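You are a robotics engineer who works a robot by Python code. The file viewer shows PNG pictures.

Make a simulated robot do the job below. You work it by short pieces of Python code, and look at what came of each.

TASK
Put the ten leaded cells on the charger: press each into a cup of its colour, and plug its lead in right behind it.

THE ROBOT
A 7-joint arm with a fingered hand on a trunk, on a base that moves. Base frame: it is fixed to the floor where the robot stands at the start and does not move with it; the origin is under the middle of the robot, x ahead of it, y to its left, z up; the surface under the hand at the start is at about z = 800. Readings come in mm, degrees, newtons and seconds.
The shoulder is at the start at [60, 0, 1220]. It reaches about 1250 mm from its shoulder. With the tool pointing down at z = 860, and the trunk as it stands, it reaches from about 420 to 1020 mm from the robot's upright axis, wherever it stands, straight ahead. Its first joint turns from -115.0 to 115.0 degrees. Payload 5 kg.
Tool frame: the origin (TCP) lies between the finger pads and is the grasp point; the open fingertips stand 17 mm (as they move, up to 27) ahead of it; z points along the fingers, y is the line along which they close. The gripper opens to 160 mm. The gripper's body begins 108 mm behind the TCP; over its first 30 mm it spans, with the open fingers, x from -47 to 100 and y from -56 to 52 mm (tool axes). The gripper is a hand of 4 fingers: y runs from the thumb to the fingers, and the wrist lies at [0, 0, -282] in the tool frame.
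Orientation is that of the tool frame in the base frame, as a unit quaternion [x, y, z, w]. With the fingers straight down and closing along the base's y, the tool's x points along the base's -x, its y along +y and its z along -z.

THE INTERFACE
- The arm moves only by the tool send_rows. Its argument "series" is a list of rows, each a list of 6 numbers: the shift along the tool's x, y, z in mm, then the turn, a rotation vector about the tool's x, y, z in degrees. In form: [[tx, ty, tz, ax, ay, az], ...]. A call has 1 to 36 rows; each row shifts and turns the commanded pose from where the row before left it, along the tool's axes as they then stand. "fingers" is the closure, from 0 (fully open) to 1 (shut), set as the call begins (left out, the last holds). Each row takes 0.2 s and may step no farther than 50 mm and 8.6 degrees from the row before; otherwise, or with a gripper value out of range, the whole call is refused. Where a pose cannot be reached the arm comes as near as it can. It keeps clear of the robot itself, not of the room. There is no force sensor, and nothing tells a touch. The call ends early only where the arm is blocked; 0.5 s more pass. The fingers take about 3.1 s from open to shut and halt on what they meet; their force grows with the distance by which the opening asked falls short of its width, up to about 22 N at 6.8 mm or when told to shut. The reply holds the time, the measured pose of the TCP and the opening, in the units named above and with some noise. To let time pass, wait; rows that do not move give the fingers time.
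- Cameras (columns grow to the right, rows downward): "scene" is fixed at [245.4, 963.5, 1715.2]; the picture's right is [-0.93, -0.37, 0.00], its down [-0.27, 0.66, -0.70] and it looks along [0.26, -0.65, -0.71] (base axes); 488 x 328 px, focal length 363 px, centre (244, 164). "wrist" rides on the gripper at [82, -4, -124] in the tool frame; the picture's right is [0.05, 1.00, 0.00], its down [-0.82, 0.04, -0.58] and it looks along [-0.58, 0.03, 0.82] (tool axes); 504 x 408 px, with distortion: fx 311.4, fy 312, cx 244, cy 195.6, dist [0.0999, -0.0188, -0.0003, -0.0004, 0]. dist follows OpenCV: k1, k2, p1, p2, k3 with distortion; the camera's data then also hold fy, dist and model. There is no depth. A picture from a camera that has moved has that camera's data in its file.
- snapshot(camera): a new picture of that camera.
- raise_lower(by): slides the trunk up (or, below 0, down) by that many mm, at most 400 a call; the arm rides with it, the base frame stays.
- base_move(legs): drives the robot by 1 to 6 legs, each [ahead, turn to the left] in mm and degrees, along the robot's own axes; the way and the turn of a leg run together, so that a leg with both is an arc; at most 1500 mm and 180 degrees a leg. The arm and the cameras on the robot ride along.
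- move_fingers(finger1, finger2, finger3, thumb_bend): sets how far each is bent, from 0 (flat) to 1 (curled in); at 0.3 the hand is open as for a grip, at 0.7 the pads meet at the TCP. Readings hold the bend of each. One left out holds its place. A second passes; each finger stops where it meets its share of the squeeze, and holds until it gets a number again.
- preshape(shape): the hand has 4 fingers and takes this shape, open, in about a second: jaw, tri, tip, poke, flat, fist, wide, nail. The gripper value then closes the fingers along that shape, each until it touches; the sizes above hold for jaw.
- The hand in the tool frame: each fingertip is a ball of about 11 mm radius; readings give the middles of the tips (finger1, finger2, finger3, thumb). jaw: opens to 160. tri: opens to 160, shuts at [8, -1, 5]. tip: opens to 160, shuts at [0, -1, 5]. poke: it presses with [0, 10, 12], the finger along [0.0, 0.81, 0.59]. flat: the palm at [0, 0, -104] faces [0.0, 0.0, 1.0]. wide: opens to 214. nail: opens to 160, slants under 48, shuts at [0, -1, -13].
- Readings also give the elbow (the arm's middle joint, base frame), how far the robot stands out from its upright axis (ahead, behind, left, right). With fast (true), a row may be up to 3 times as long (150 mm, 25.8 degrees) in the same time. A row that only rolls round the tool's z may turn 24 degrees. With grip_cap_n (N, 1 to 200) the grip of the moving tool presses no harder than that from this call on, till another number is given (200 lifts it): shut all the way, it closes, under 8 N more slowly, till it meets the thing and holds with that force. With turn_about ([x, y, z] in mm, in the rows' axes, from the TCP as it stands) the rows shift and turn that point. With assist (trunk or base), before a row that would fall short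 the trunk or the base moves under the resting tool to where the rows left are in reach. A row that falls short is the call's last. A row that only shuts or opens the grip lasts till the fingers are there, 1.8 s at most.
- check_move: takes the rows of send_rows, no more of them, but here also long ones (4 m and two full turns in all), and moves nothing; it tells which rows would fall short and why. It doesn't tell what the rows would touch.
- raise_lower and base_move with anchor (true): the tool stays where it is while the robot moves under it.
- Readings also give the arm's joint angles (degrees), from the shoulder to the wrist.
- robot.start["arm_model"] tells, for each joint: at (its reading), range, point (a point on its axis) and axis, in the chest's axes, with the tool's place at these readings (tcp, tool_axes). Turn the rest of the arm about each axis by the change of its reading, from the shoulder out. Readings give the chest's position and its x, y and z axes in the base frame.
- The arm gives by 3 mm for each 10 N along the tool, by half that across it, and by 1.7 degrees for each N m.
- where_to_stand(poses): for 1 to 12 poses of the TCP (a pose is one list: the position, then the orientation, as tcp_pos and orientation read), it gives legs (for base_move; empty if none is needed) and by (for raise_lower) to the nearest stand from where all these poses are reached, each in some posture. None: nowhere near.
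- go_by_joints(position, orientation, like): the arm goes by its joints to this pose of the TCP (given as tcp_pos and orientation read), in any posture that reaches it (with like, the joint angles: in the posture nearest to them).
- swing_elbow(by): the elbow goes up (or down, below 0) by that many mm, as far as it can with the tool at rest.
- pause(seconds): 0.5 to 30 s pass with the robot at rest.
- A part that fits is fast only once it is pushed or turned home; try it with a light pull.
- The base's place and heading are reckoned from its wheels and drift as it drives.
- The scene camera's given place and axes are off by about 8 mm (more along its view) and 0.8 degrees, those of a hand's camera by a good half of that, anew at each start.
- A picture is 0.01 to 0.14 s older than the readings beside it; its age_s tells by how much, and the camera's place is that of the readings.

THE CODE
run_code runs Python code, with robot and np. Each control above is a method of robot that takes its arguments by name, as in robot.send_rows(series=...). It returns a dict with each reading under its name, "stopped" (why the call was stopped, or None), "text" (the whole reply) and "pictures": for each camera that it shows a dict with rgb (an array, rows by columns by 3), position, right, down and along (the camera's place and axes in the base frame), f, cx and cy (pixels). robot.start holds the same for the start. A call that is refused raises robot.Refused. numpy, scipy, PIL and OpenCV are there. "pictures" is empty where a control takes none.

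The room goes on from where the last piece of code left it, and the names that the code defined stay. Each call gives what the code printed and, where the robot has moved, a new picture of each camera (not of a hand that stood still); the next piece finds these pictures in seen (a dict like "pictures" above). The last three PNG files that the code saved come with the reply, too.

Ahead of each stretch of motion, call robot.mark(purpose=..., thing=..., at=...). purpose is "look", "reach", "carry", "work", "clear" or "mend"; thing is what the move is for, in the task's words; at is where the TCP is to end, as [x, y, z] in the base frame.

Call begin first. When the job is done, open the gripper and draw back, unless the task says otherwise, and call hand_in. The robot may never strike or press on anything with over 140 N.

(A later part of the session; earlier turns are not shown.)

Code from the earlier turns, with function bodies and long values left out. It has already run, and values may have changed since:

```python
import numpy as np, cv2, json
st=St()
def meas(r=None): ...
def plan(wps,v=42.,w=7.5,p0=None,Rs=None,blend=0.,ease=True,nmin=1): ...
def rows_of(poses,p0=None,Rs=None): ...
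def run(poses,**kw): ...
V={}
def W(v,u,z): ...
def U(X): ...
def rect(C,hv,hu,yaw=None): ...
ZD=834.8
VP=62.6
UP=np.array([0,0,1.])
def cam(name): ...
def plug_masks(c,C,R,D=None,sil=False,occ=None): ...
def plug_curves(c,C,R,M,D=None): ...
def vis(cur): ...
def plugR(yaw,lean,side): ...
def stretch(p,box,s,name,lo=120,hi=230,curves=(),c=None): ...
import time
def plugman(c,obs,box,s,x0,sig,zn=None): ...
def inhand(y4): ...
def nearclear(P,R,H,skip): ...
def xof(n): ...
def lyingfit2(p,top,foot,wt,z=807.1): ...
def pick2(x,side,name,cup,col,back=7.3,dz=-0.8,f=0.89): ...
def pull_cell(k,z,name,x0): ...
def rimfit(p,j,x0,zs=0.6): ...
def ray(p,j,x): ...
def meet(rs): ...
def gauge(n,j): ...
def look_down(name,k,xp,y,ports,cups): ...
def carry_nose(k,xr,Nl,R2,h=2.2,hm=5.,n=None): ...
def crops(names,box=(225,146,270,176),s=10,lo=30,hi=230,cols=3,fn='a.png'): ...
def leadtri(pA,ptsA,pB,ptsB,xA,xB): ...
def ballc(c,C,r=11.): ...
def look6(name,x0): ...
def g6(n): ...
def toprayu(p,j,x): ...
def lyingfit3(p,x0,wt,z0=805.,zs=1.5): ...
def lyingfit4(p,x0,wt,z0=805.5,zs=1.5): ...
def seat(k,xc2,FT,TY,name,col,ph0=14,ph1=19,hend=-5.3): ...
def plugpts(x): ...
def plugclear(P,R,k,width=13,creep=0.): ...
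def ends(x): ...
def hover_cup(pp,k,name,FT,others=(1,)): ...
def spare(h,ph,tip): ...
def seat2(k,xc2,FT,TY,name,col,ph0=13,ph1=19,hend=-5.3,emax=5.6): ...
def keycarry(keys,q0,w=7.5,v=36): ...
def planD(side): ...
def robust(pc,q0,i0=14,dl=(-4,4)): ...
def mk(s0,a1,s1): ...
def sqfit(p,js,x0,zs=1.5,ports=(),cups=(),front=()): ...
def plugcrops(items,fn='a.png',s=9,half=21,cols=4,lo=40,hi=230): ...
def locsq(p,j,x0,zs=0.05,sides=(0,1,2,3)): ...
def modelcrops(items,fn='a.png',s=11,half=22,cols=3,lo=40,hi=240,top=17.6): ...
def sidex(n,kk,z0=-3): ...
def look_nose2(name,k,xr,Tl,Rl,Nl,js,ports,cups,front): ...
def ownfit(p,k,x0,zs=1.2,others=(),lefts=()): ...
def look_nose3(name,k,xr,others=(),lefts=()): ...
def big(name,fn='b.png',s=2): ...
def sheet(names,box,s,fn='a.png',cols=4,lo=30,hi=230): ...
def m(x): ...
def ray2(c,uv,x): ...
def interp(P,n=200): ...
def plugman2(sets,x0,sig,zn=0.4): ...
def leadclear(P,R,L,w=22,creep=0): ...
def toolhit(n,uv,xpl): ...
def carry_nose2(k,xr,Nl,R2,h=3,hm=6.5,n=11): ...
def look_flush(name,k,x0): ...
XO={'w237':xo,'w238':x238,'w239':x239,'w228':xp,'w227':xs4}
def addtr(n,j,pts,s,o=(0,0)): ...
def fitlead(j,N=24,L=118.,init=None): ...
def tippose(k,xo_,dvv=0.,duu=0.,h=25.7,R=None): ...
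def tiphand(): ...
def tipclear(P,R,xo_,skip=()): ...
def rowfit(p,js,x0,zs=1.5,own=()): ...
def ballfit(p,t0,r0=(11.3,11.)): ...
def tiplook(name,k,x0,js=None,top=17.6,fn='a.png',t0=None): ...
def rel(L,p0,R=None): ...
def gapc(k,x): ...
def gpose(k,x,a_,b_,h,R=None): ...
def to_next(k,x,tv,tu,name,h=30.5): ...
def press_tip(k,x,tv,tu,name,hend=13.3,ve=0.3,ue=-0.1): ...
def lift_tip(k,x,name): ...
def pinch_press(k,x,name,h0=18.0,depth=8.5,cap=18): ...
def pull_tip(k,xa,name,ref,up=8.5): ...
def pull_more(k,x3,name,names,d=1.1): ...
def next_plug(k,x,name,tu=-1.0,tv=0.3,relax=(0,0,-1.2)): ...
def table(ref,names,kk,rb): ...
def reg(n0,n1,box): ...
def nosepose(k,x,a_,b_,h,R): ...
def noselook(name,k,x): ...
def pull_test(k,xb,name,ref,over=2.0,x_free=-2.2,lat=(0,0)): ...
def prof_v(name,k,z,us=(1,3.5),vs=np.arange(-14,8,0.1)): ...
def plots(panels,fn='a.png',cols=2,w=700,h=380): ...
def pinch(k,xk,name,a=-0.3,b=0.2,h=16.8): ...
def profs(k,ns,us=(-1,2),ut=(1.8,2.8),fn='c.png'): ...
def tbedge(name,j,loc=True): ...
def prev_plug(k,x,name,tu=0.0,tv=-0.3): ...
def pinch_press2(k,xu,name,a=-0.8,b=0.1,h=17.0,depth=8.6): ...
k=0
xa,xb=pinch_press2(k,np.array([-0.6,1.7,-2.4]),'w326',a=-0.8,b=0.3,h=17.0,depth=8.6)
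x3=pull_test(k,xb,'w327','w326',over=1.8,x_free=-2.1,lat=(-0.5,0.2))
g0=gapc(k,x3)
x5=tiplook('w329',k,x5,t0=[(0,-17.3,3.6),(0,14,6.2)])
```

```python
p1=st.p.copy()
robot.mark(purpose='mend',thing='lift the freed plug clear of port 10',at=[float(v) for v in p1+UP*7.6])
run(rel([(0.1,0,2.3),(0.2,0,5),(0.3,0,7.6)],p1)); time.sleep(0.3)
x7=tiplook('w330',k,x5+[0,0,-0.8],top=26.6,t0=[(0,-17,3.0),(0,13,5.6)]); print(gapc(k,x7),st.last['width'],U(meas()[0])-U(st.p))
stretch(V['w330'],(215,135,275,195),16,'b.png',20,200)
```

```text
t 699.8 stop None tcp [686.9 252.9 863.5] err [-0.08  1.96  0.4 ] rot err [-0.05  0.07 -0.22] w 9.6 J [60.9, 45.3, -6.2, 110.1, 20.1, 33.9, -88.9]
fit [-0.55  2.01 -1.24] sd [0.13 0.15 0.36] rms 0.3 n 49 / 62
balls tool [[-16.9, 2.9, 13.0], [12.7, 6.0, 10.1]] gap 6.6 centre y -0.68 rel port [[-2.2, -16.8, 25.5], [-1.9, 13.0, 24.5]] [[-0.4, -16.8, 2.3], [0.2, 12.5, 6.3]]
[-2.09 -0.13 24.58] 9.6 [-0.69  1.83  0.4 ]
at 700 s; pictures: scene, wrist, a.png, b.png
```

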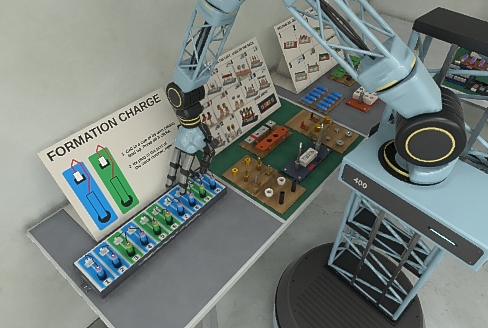

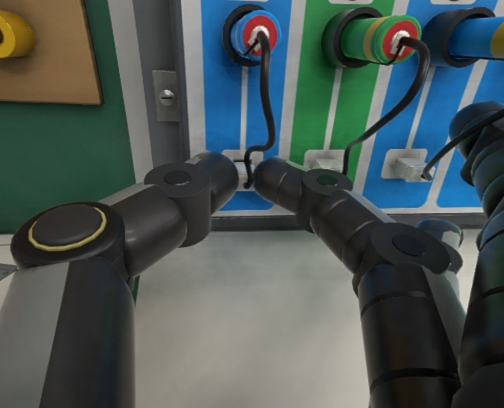

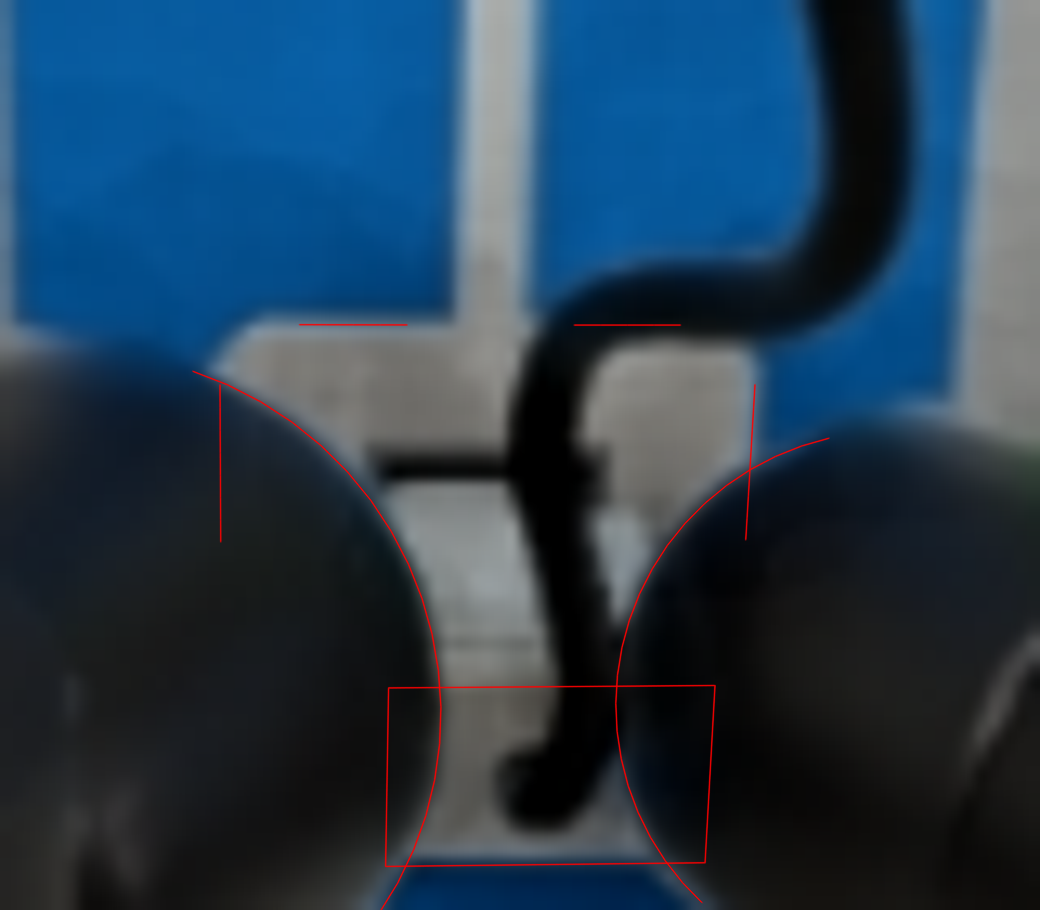

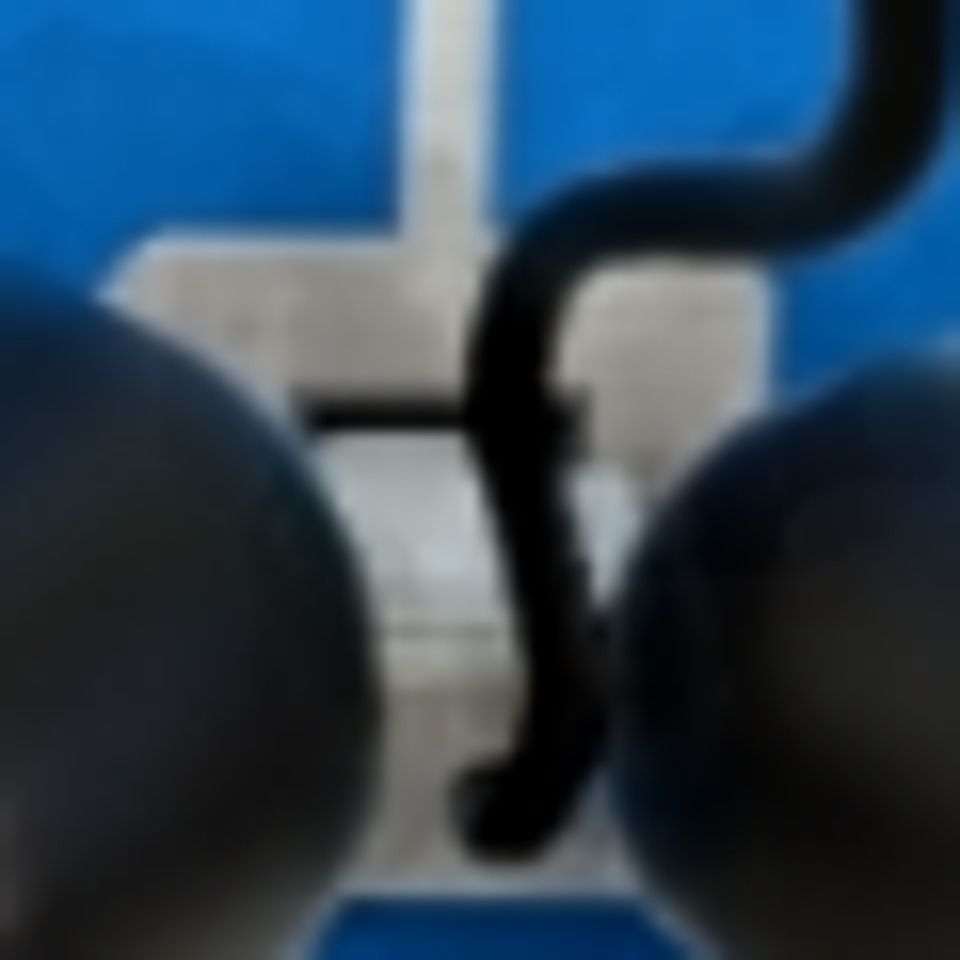

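```python
c=cam(V['w330'])
y6=plugman(c,{'noseL':(322,433),'shR':(630,468),'tf':(None,683),'tb':(None,896),'lead':(486,797)},(215,135),16,np.r_[x7+[VP-0.1,46*k-0.5,ZD+25.5],0,0,0],[2,2,.7,3,8,6])
print(y6[:3]-x7-[VP,46*k,ZD])
Nl,Tl,Rl=inhand(y6); print(Nl,Tl)
Cq,Rq=W(*y6[:3]),plugR(*y6[3:])
stretch(V['w330'],(215,135,275,195),16,'a.png',20,200,curves=vis(plug_curves(c,Cq,Rq,plug_masks(c,Cq,Rq)))+[rect(W(*(x7+[VP,46*k,ZD])),3.3,4.85)],c=c)
print('nose rel port',U(st.p+st.R@Nl)-x7-[VP,46*k,ZD])
for i,(P,R,r) in enumerate(st.log):
    u=U(P)
    if abs(u[1]-140)<4 and u[2]<860 and r['time']>540: print(i,r['time'],u.round(2),(U(np.array(r['tcp_pos']))-u).round(2),r['width'])
```

```text
[ 62.46   1.44 859.03   1.37   0.86  -1.07] [-0.2 -0.1  0.2  0.2  0.1  0.5 -0.  -0.7  0.3 -0.  -0.   0.5  0.1 -0.2]
[ 0.42 -0.57 25.47]
[-5.68 -1.91 27.14] [-2.34 -0.71  3.71]
nose rel port [ 0.05 -0.14  1.78]
Traceback (most recent call last):
  File "code532", line 10, in <module>
    if abs(u[1]-140)<4 and u[2]<860 and r['time']>540: print(i,r['time'],u.round(2),(U(np.array(r['tcp_pos']))-u).round(2),r['width'])
                                        ~^^^^^^^^
KeyError: 'time'
at 700 s; pictures: a.png
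```

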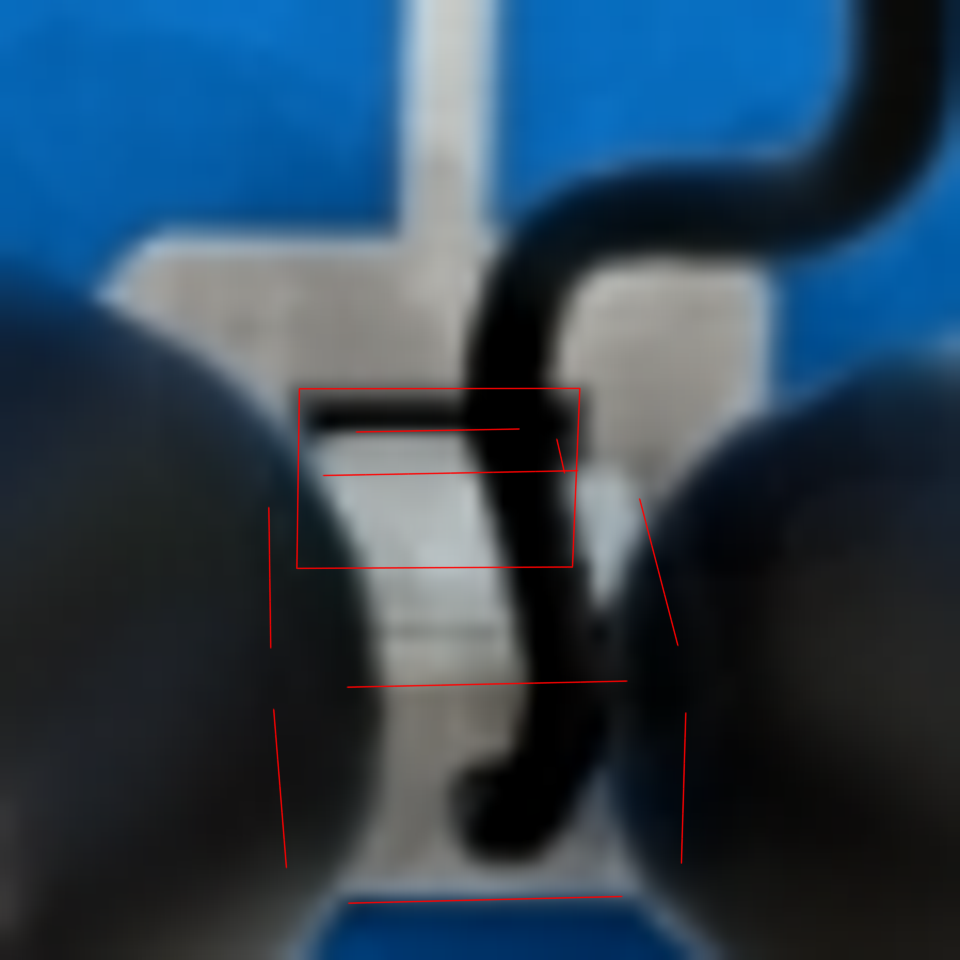

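```python
p1=st.p.copy()
robot.mark(purpose='mend',thing='put the plug into port 10 afresh',at=[float(v) for v in p1-UP*6.5])
run(rel([(0.1,0.1,1.6),(0.2,0.2,1.2),(0.2,0.2,-1.2),(0.2,0.2,-4),(0.2,0.2,-6.7)],p1)); time.sleep(0.3)
x8=noselook('w331a',k,x7); print(st.last['fingertips'])
```

```text
t 701.0 stop None tcp [687.5 252.9 859.1] err [0.26 1.83 2.7 ] rot err [-0.05  0.07 -0.22] w 9.7 J [61.1, 45.7, -6.0, 109.9, 20.1, 33.6, -89.0]
fit [-1.    1.96 -3.71] sd [0.15 0.19 0.41] rms 0.27 n 48 / 62
balls tool [[-16.7, 2.7, 12.9], [12.6, 6.2, 9.9]] gap 6.5 centre y -0.56 rel port [[-1.5, -16.3, 21.5], [-1.3, 13.1, 20.0]] [[-0.4, -16.8, 2.3], [0.2, 12.5, 6.3]]
nose rel port [ 0.7   0.11 -2.46] hand [-1.44  0.11 20.35] [-0.32  1.82  2.7 ]
[[30.1, 94.4, 3.6], [0.2, 12.5, 6.3], [-30.2, 101.4, 2.6], [-0.4, -16.8, 2.3]]
at 701 s; pictures: scene, wrist, a.png
```

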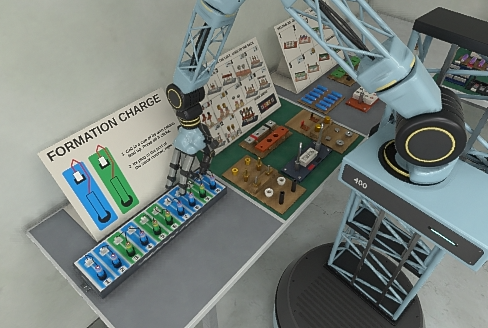

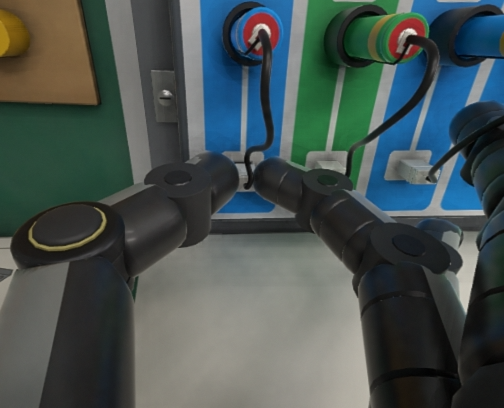

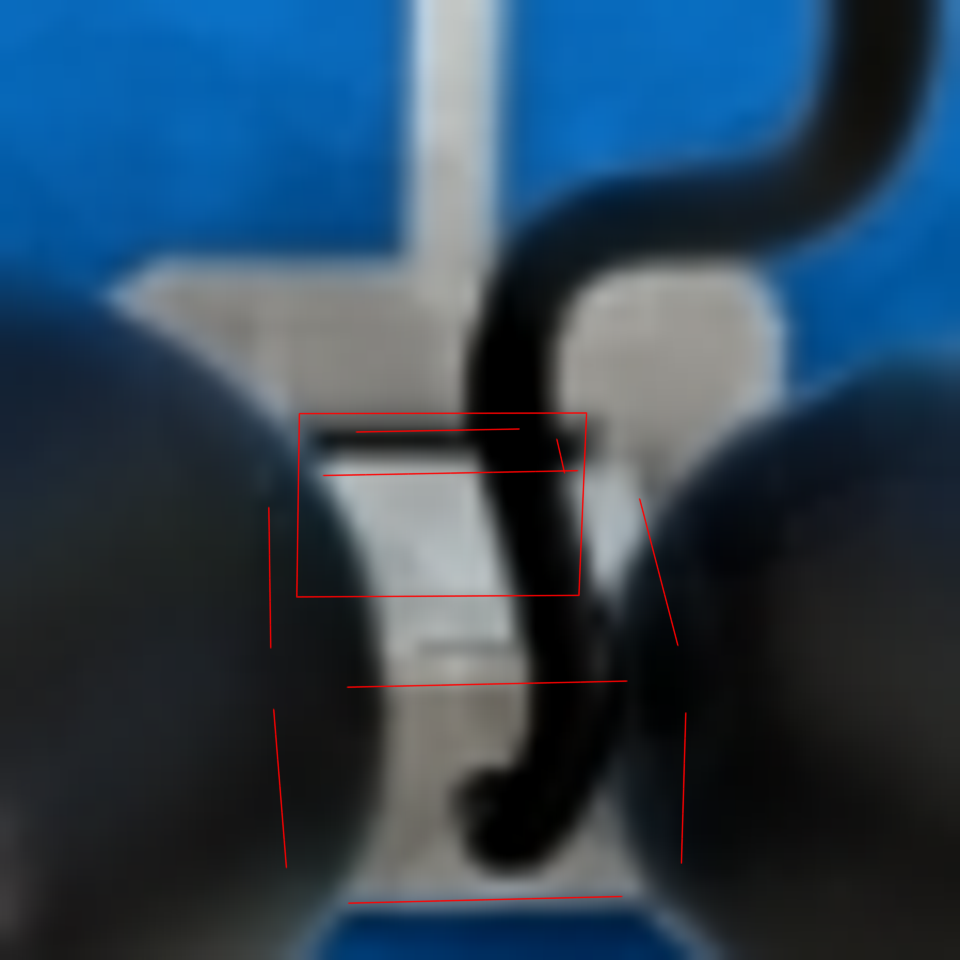

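```python
p1=st.p.copy()
robot.mark(purpose='work',thing='press the plug in port 10 home',at=[float(v) for v in p1-UP*11])
run(rel([(-0.7,0.2,-3),(-1.0,0.3,-7),(-1.0,0.3,-11)],p1)); time.sleep(0.3)
xb=tiplook('w331b',k,x8+[0,0,-5],t0=[(0,-16.6,2.6),(0,13,5.6)]); print('pressed',gapc(k,xb),U(meas()[0])-U(st.p),'force %.0f'%((-2.2-xb[2])/.3),st.last['width'])
sheet(['w331a','w331b'],(217,145,277,200),9,fn='b.png',cols=2,lo=20,hi=200)
profs(k,['w325','w326b','w331b'],us=(-3,0),ut=(-2.6,-2.0))
```

```text
t 701.9 stop None tcp [686.9 253.3 853.8] err [0.52 1.63 8.4 ] rot err [ 0.16  0.03 -0.09] w 10.1 J [61.1, 46.4, -5.8, 109.8, 20.1, 33.1, -88.9]
fit [-1.4   1.87 -8.42] sd [0.17 0.24 0.46] rms 0.25 n 48 / 62
balls tool [[-16.1, 2.3, 12.9], [12.7, 5.8, 9.9]] gap 6.0 centre y -0.21 rel port [[-2.1, -15.4, 15.7], [-1.8, 13.6, 14.2]] [[-0.7, -15.6, 2.8], [-0.2, 12.5, 5.2]]
pressed [-2.04  0.51 14.06] [-0.01  1.71  8.4 ] force 21 10.1
at 702 s; pictures: scene, wrist, a.png, b.png, c.png
```

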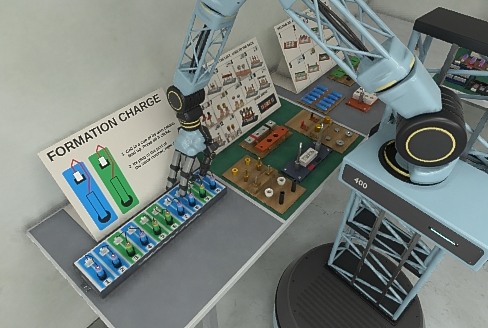

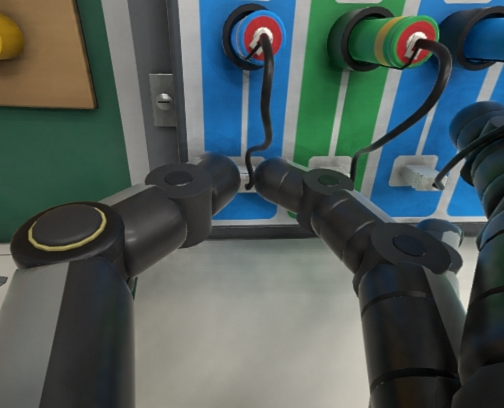

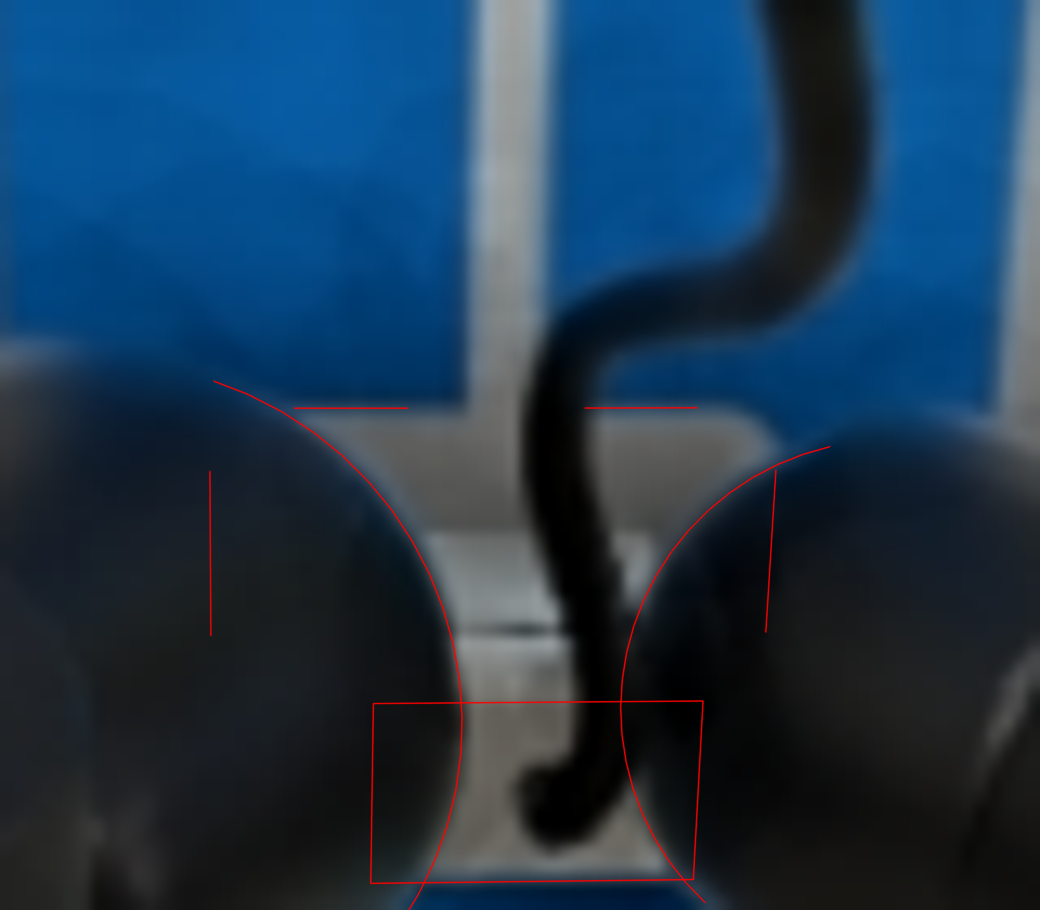

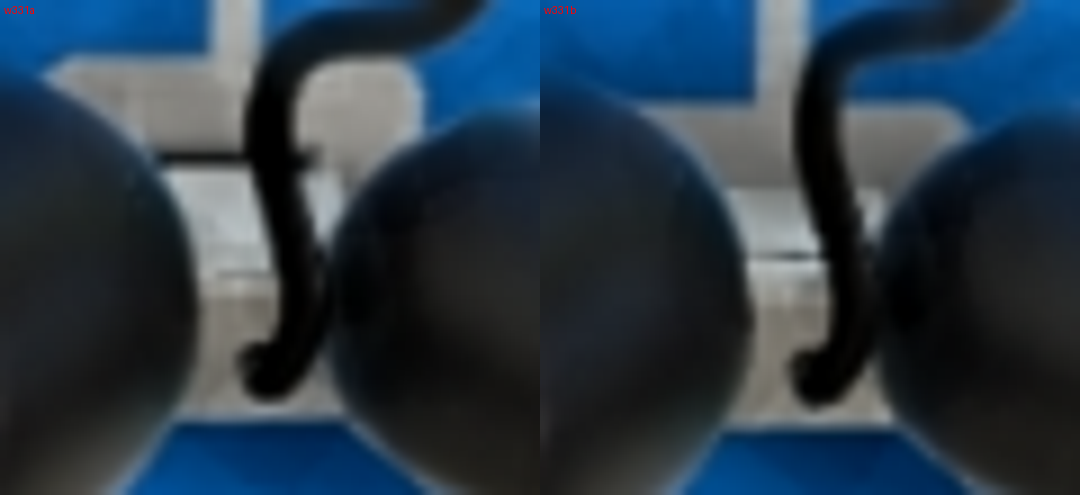

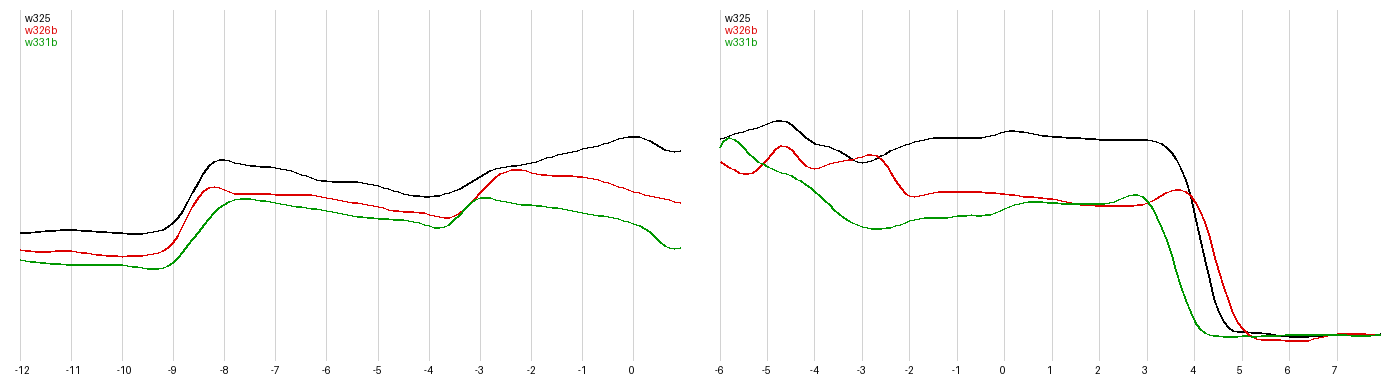

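```python
x3=pull_test(k,xb,'w332','w331',over=1.7,x_free=-1.3,lat=(0.2,0))
profs(k,['w325','w331b','w332'],us=(-3,0),ut=(-2.6,-2.0))
```

```text
t 702.7 stop None tcp [687.6 253.4 855.9] err [1.03 1.8  0.14] rot err [ 0.05  0.05 -0.09] w 10.0 J [61.1, 46.0, -5.8, 110.0, 20.0, 33.2, -88.8]
fit [-0.83  1.4  -0.24] sd [0.16 0.21 0.43] rms 0.25 n 48 / 62
balls tool [[-16.6, 2.7, 12.8], [13.2, 5.2, 10.7]] gap 6.4 centre y -0.63 rel port [[-2.5, -15.4, 17.4], [-2.1, 14.6, 16.9]] [[0.3, -15.7, 2.7], [0.7, 12.7, 6.3]]
pressed h 14.06 at 24 N; no-load h 15.61; a free plug would give 17.31; now 16.24 [-2.41  0.98 16.24] reading err [0.42 2.03 0.14]
at 703 s; pictures: scene, wrist, a.png, b.png, c.png
```

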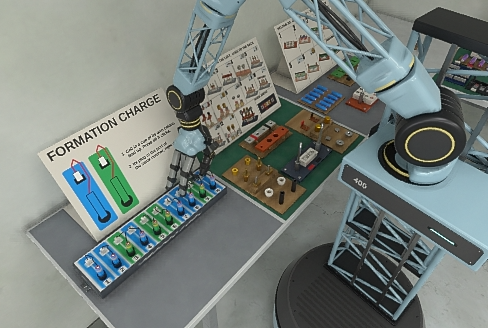

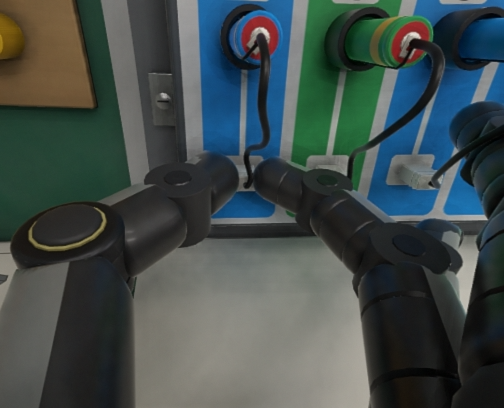

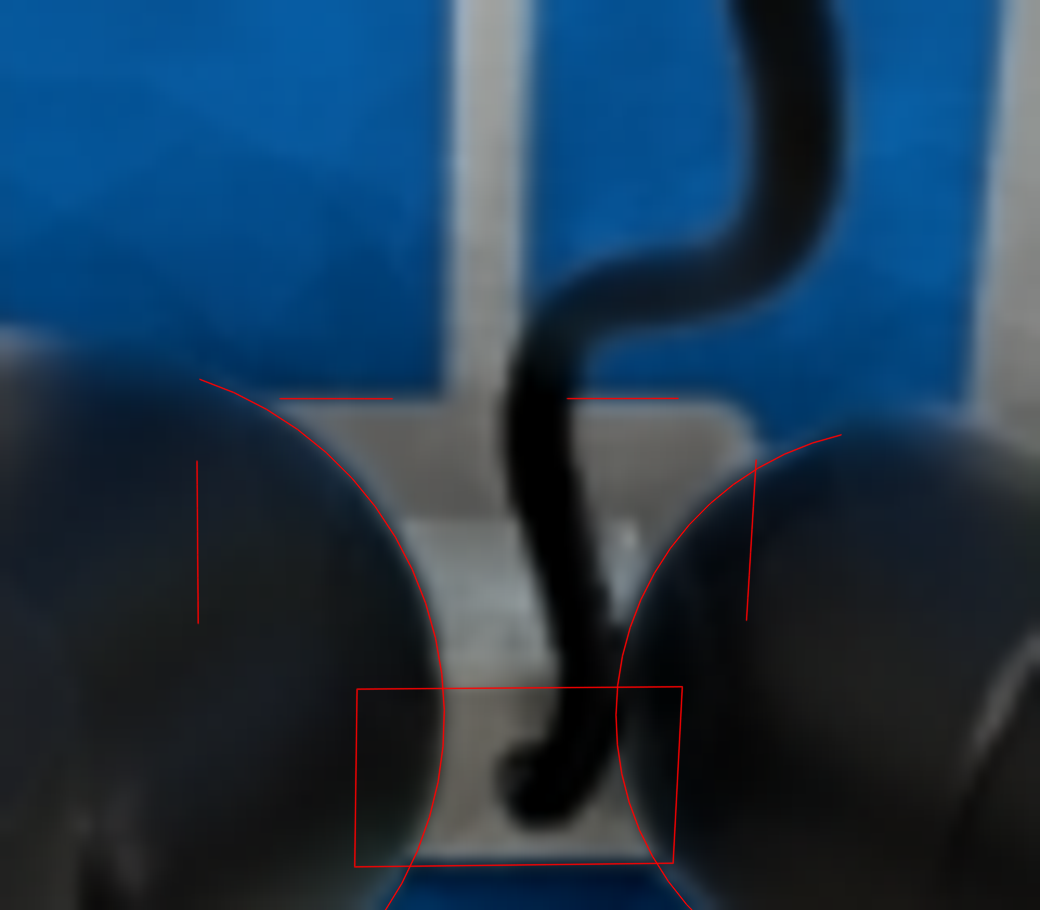

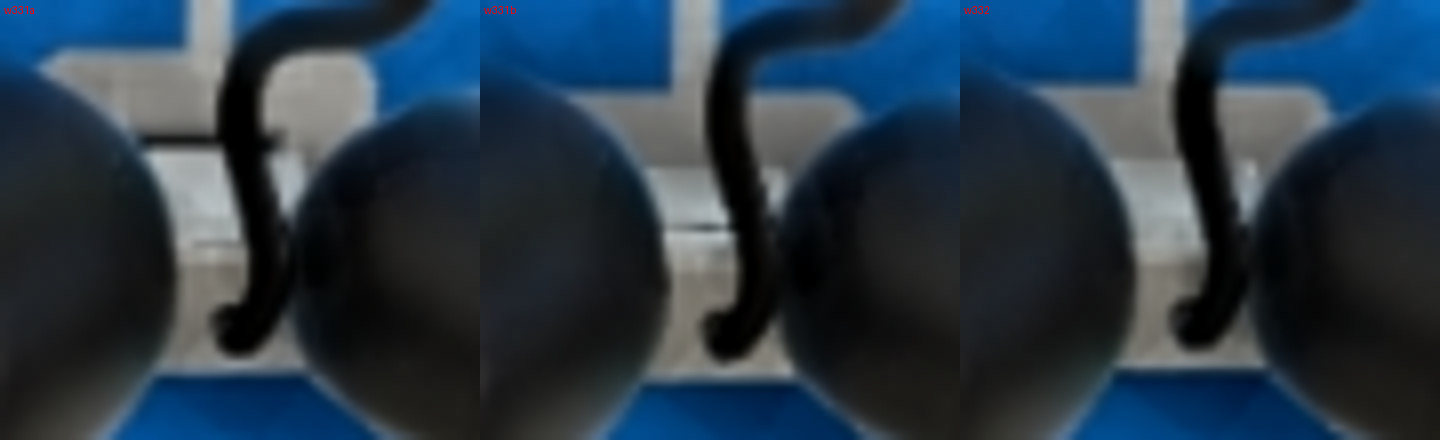

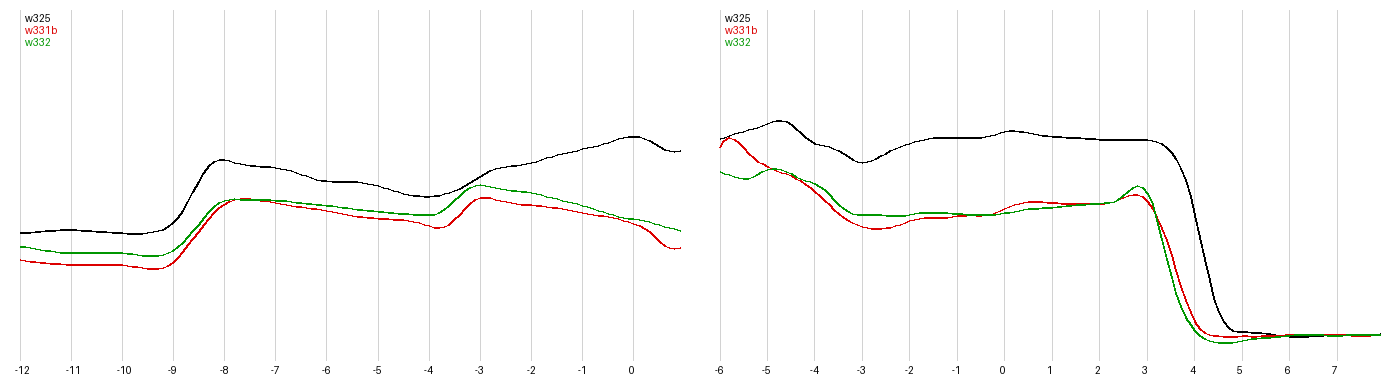

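```python
g0=gapc(k,x3)
run(rel([(0,0,1.0),(0,0,1.0)],st.p.copy())); time.sleep(0.3)
x5=tiplook('w333',k,x3,t0=[(0,-17.3,3.6),(0,14,6.2)]); print(gapc(k,x5),gapc(k,x5)-g0,U(meas()[0])-U(st.p),st.last['width'])
sheet(['w331b','w332','w333'],(217,145,277,200),8,fn='b.png',cols=3,lo=20,hi=200)
profs(k,['w325','w331b','w332','w333'],us=(-3,0),ut=(-2.6,-2.0))
```

```text
t 703.2 stop None tcp [687.9 253.3 856.2] err [ 1.33  1.7  -0.56] rot err [ 0.05  0.05 -0.09] w 9.8 J [61.1, 46.0, -5.8, 109.9, 20.0, 33.2, -88.8]
fit [-1.07  1.41  0.39] sd [0.15 0.19 0.41] rms 0.28 n 50 / 62
balls tool [[-16.8, 2.9, 12.9], [13.2, 5.2, 10.7]] gap 6.5 centre y -0.68 rel port [[-2.3, -15.6, 17.6], [-1.8, 14.6, 17.4]] [[0.3, -15.7, 2.7], [0.7, 12.7, 6.3]]
[-2.17  0.97 16.62] [ 0.24 -0.01  0.38] [ 0.74  2.03 -0.56] 9.8
at 703 s; pictures: scene, wrist, a.png, b.png, c.png
```

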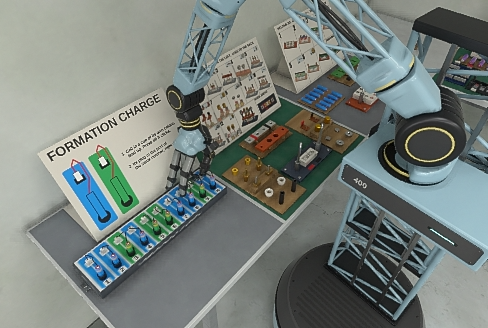

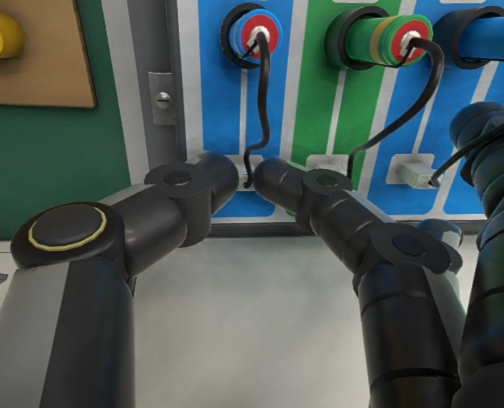

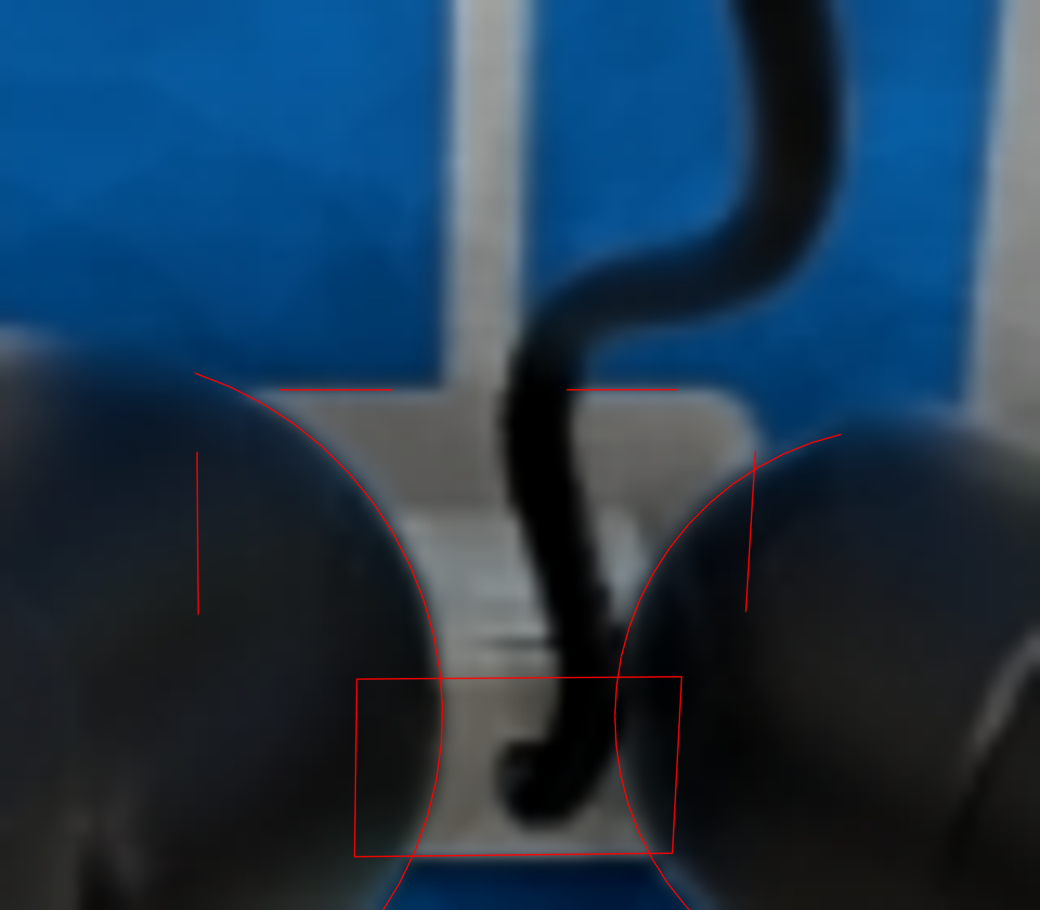

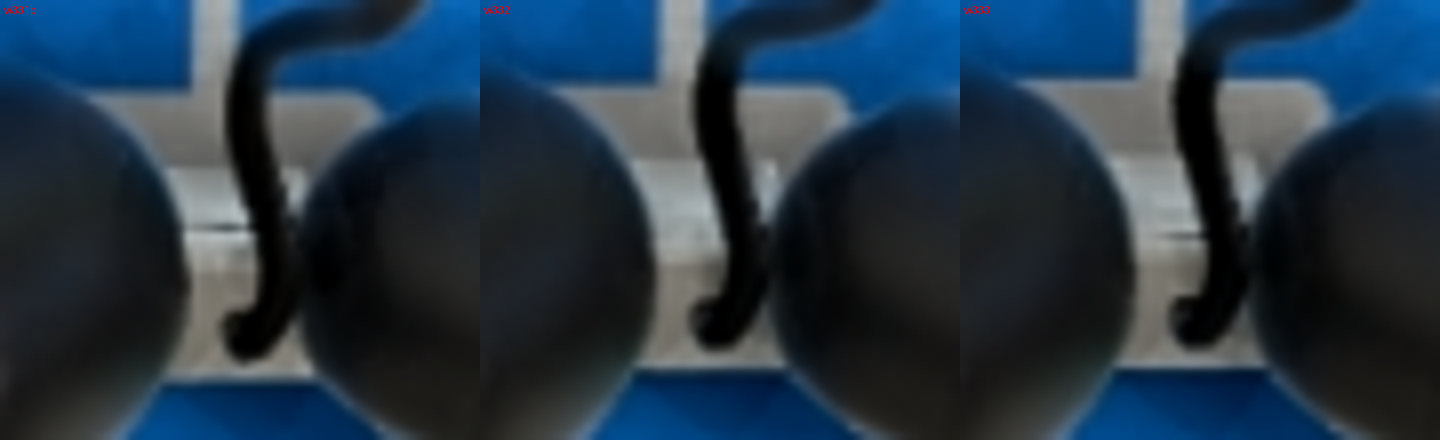

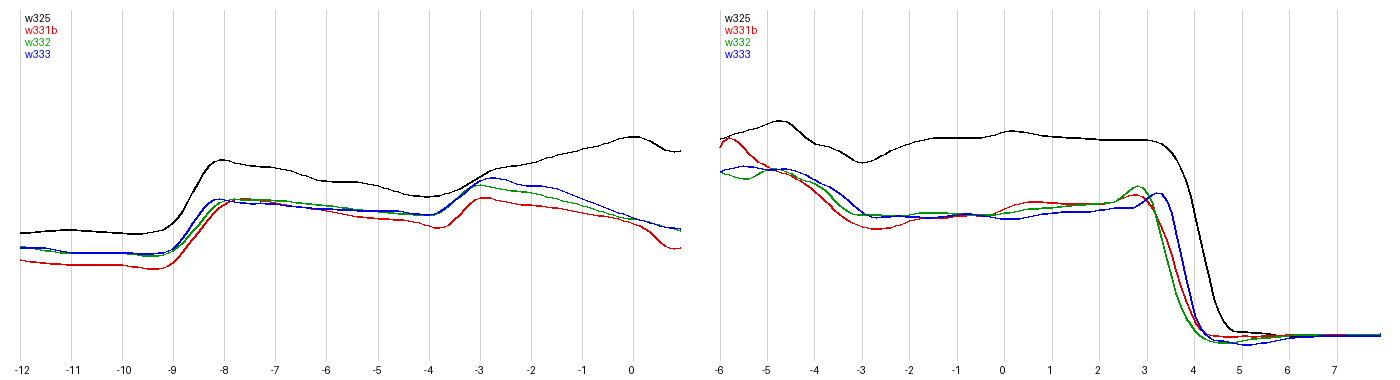

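```python
robot.mark(purpose='clear',thing='plug in port 10',at=[float(v) for v in st.p])
run(rel([(0,0,0)]*4,st.p.copy()),fingers=0.895); time.sleep(0.3)
x6=tiplook('w334',k,np.array([-1.0,1.5,-1.3]),t0=[(0,-22,3.7),(0,18.5,6.0)]); print(gapc(k,x6),st.last['width'],'pull was %.1f N'%((x5[2]-x6[2])/.3),'plug 10',tbedge('w334',0),'plug 8',tbedge('w334',2))
for n in V:
    if n[0]=='w' and n[1:4].isdigit() and 228<=int(n[1:4])<=237:
        p,R=V[n]['cmd']; print(n,U(p).round(2),(U(V[n]['meas'][0])-U(p)).round(2),V[n]['width'],XO.get(n))
sheet([n for n in V if n[0]=='w' and n[1:4].isdigit() and 229<=int(n[1:4])<=236],(205,150,305,250),4,fn='b.png',cols=4,lo=0,hi=220)
```

```text
t 705.1 stop None tcp [686.5 253.7 857. ] err [-0.07  2.1   0.24] rot err [ 0.05  0.05 -0.09] w 15.7 J [61.1, 45.9, -5.8, 109.9, 20.0, 33.3, -88.8]
fit [-0.89  1.53 -1.55] sd [0.12 0.13 0.31] rms 0.21 n 51 / 62
balls tool [[-21.1, 3.7, 12.4], [16.2, 7.9, 8.4]] gap 16.6 centre y -0.4 rel port [[-2.7, -19.9, 18.4], [-2.3, 17.7, 16.8]] [[0.9, -21.3, 3.6], [-1.4, 18.8, 7.2]]
[-2.35  0.85 18.56] 15.7 pull was 6.5 N plug 10 (np.float64(3.9687317696299913), 19) plug 8 (np.float64(3.8525347314021303), 19)
w228 [ 67.68 421.67 914.18] [-0.47  1.42  2.32] 22.1 [-1.35  2.36 -3.19]
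w229 [ 75.47 424.11 851.14] [-0.15  1.22  2.36] 13.8 None
w230 [ 76.23 424.2  849.36] [-0.33  2.88  3.44] 3.2 None
w231 [ 60.93 417.96 854.04] [0.1  1.54 2.76] 3.0 None
w232 [ 60.93 418.36 851.34] [0.23 1.39 3.16] 3.0 None
w233 [ 60.33 418.51 847.34] [1.11 1.33 3.26] 3.0 None
w234 [ 60.62 418.98 836.8 ] [-0.88  1.25  8.6 ] 4.3 None
w235 [ 60.62 418.98 845.  ] [0.26 1.94 2.7 ] 3.2 None
w236 [ 60.62 418.98 844.2 ] [0.67 1.65 2.9 ] 11.0 None
w237 [ 74.62 380.   932.  ] [0.31 1.43 1.6 ] 10.0 [-3.    2.83 -2.62]
at 705 s; pictures: scene, wrist, a.png, b.png
```

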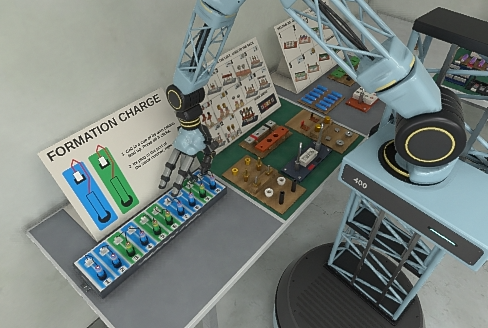

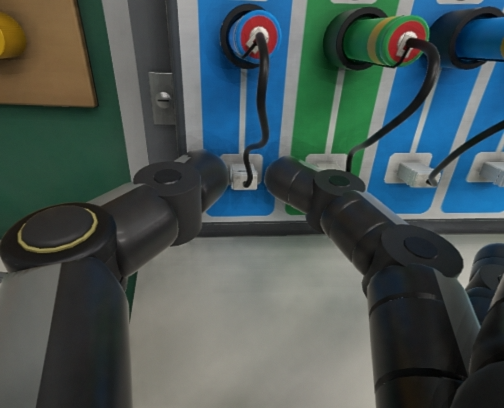

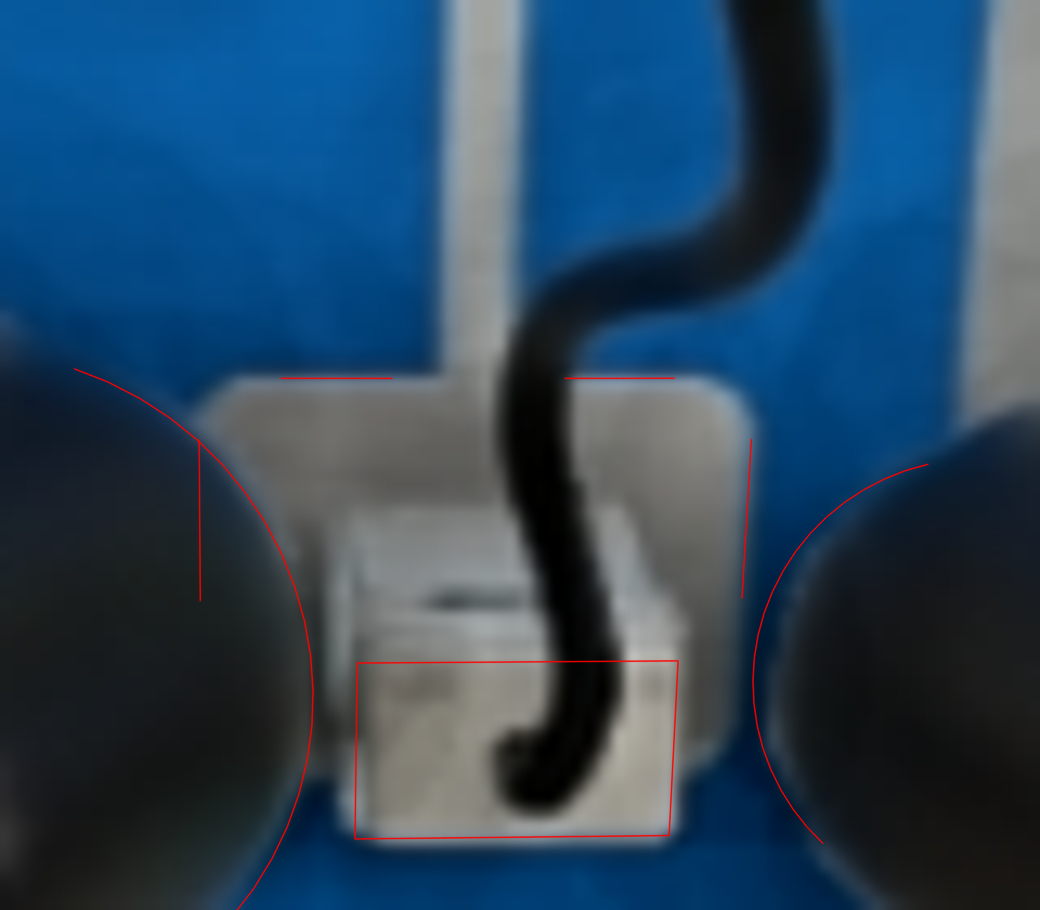

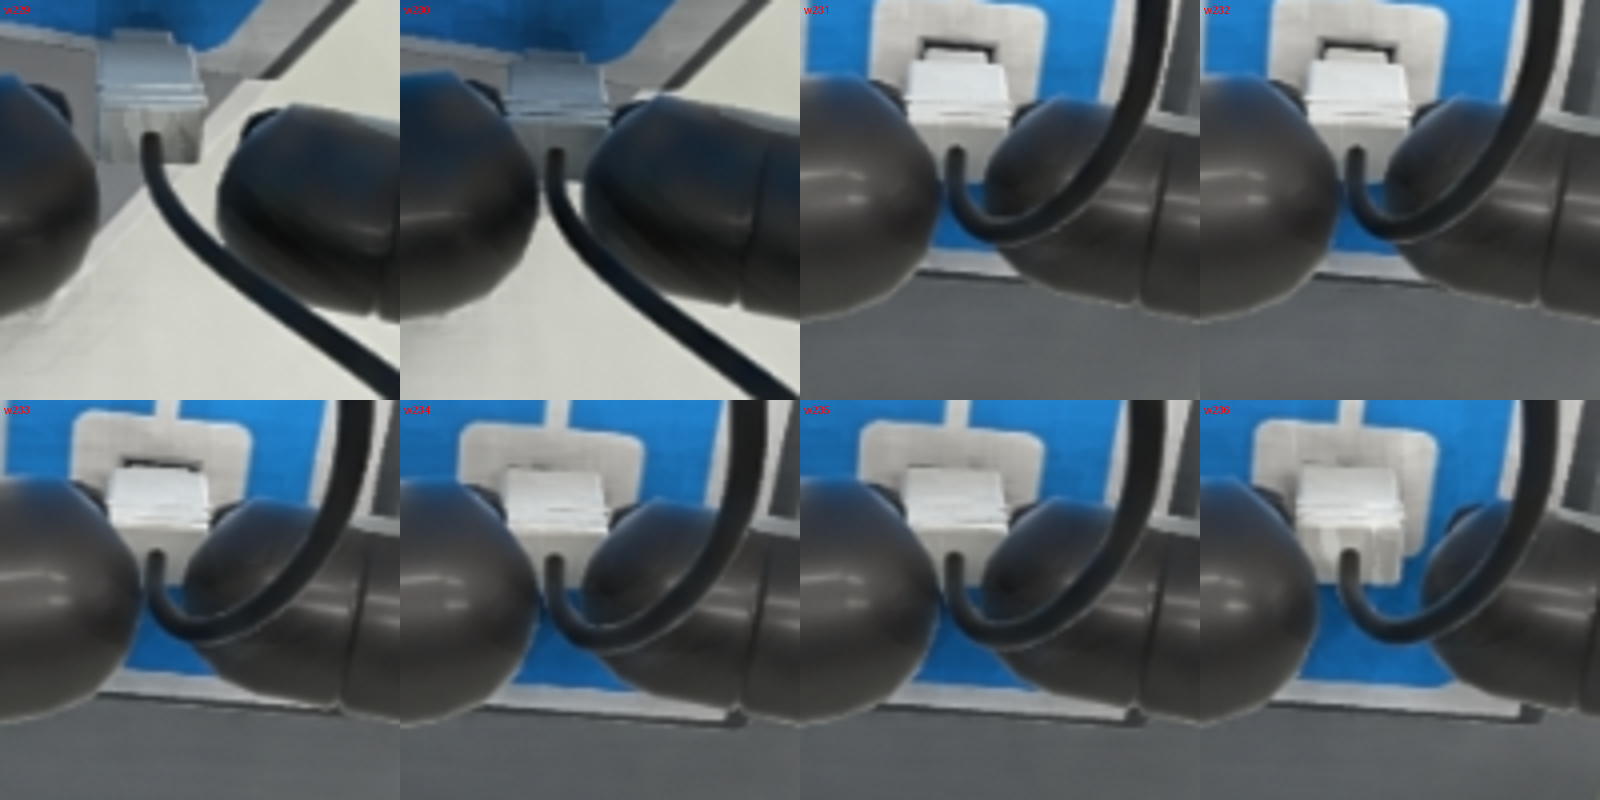

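```python
x=np.array([-1.4,2.0,-2.0]); k=3
wp=[gpose(0,x,8,0.8,25.5)+(7,),gpose(0,x,19,9,37)+(12,),gpose(k,x,19,-9,36)+(28,),gpose(k,x,9,-0.3,23.5)+(9,),gpose(k,x,-0.3,-0.3,18.2)+(5,)]
pp=plan(wp,blend=0.7)
for P,R in pp: print(U(P).round(0),tipclear(P,R,x,skip=(0,3)))
assert 'every row is in reach' in robot.check_move(series=rows_of(pp))['text']
```

```text
[ 62.   3. 858.] {'sign': 51.1, 'cells': 22.7, 'plugs': 4.7}
[ 68.   3. 862.] {'sign': 48.0, 'cells': 28.5, 'plugs': 7.5}
[ 75.   7. 869.] {'sign': 45.1, 'cells': 35.6, 'plugs': 11.3}
[ 80.  19. 874.] {'sign': 43.3, 'cells': 41.5, 'plugs': 9.5}
[ 81.  43. 874.] {'sign': 42.8, 'cells': 44.2, 'plugs': 9.6}
[ 81.  71. 874.] {'sign': 42.7, 'cells': 42.7, 'plugs': 8.7}
[ 81.  99. 874.] {'sign': 42.6, 'cells': 42.7, 'plugs': 8.5}
[ 80. 123. 873.] {'sign': 42.6, 'cells': 42.2, 'plugs': 8.7}
[ 77. 135. 869.] {'sign': 43.5, 'cells': 39.2, 'plugs': 12.0}
[ 72. 138. 863.] {'sign': 45.0, 'cells': 32.9, 'plugs': 10.2}
[ 68. 140. 859.] {'sign': 47.1, 'cells': 28.0, 'plugs': 6.6}
[ 63. 140. 857.] {'sign': 49.6, 'cells': 23.8, 'plugs': 4.2, 'lead6': 11.1, 'lead4': 9.4}
[ 62. 140. 856.] {'sign': 50.7, 'cells': 22.1, 'plugs': 3.6, 'lead6': 10.3, 'lead4': 8.1}
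at 705 s; pictures: scene, wrist
```

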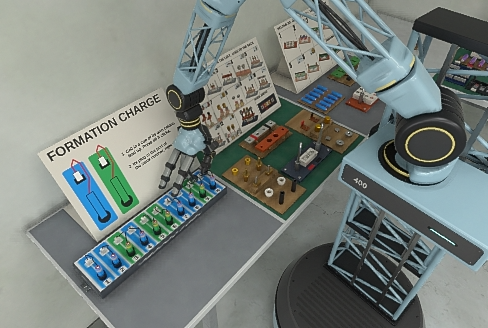

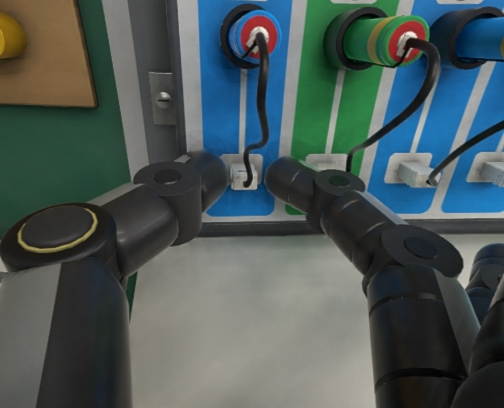

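```python
robot.mark(purpose='reach',thing='plug in port 7, to check it by a light pull',at=[float(v) for v in pp[-1][0]])
run(pp); time.sleep(0.5)
xk=tiplook('w335',k,x,t0=[(0,-22,3.7),(0,19,6.0)]); print('gap centre rel port',gapc(k,xk),st.last['fingertips'])
print('plug 7',tbedge('w335',3),'plug 9',tbedge('w335',1),'plug 5',tbedge('w335',5))
```

```text
t 708.1 stop None tcp [731.3 384.4 858.3] err [0.63 2.74 2.35] rot err [ 0.05  0.05 -0.09] w 15.6 J [49.8, 49.2, -6.2, 101.2, 21.1, 37.6, -77.6]
fit [-1.05  0.77 -1.52] sd [0.08 0.06 0.17] rms 0.32 n 75 / 88
balls tool [[-20.0, 4.1, 11.7], [19.5, 6.0, 10.8]] gap 17.0 centre y 0.19 rel port [[-1.1, -18.7, 17.3], [-0.2, 20.9, 18.1]] [[0.9, -21.3, 3.6], [-1.4, 18.8, 7.2]]
gap centre rel port [-0.65  0.93 17.72] [[29.6, 123.2, -15.5], [-1.4, 18.8, 7.2], [-29.4, 125.5, -14.8], [0.9, -21.3, 3.6]]
plug 7 (np.float64(3.999693925676198), 19) plug 9 (np.float64(3.970508696827271), 19) plug 5 (np.float64(3.726353299801186), 16)
at 708 s; pictures: scene, wrist, a.png
```

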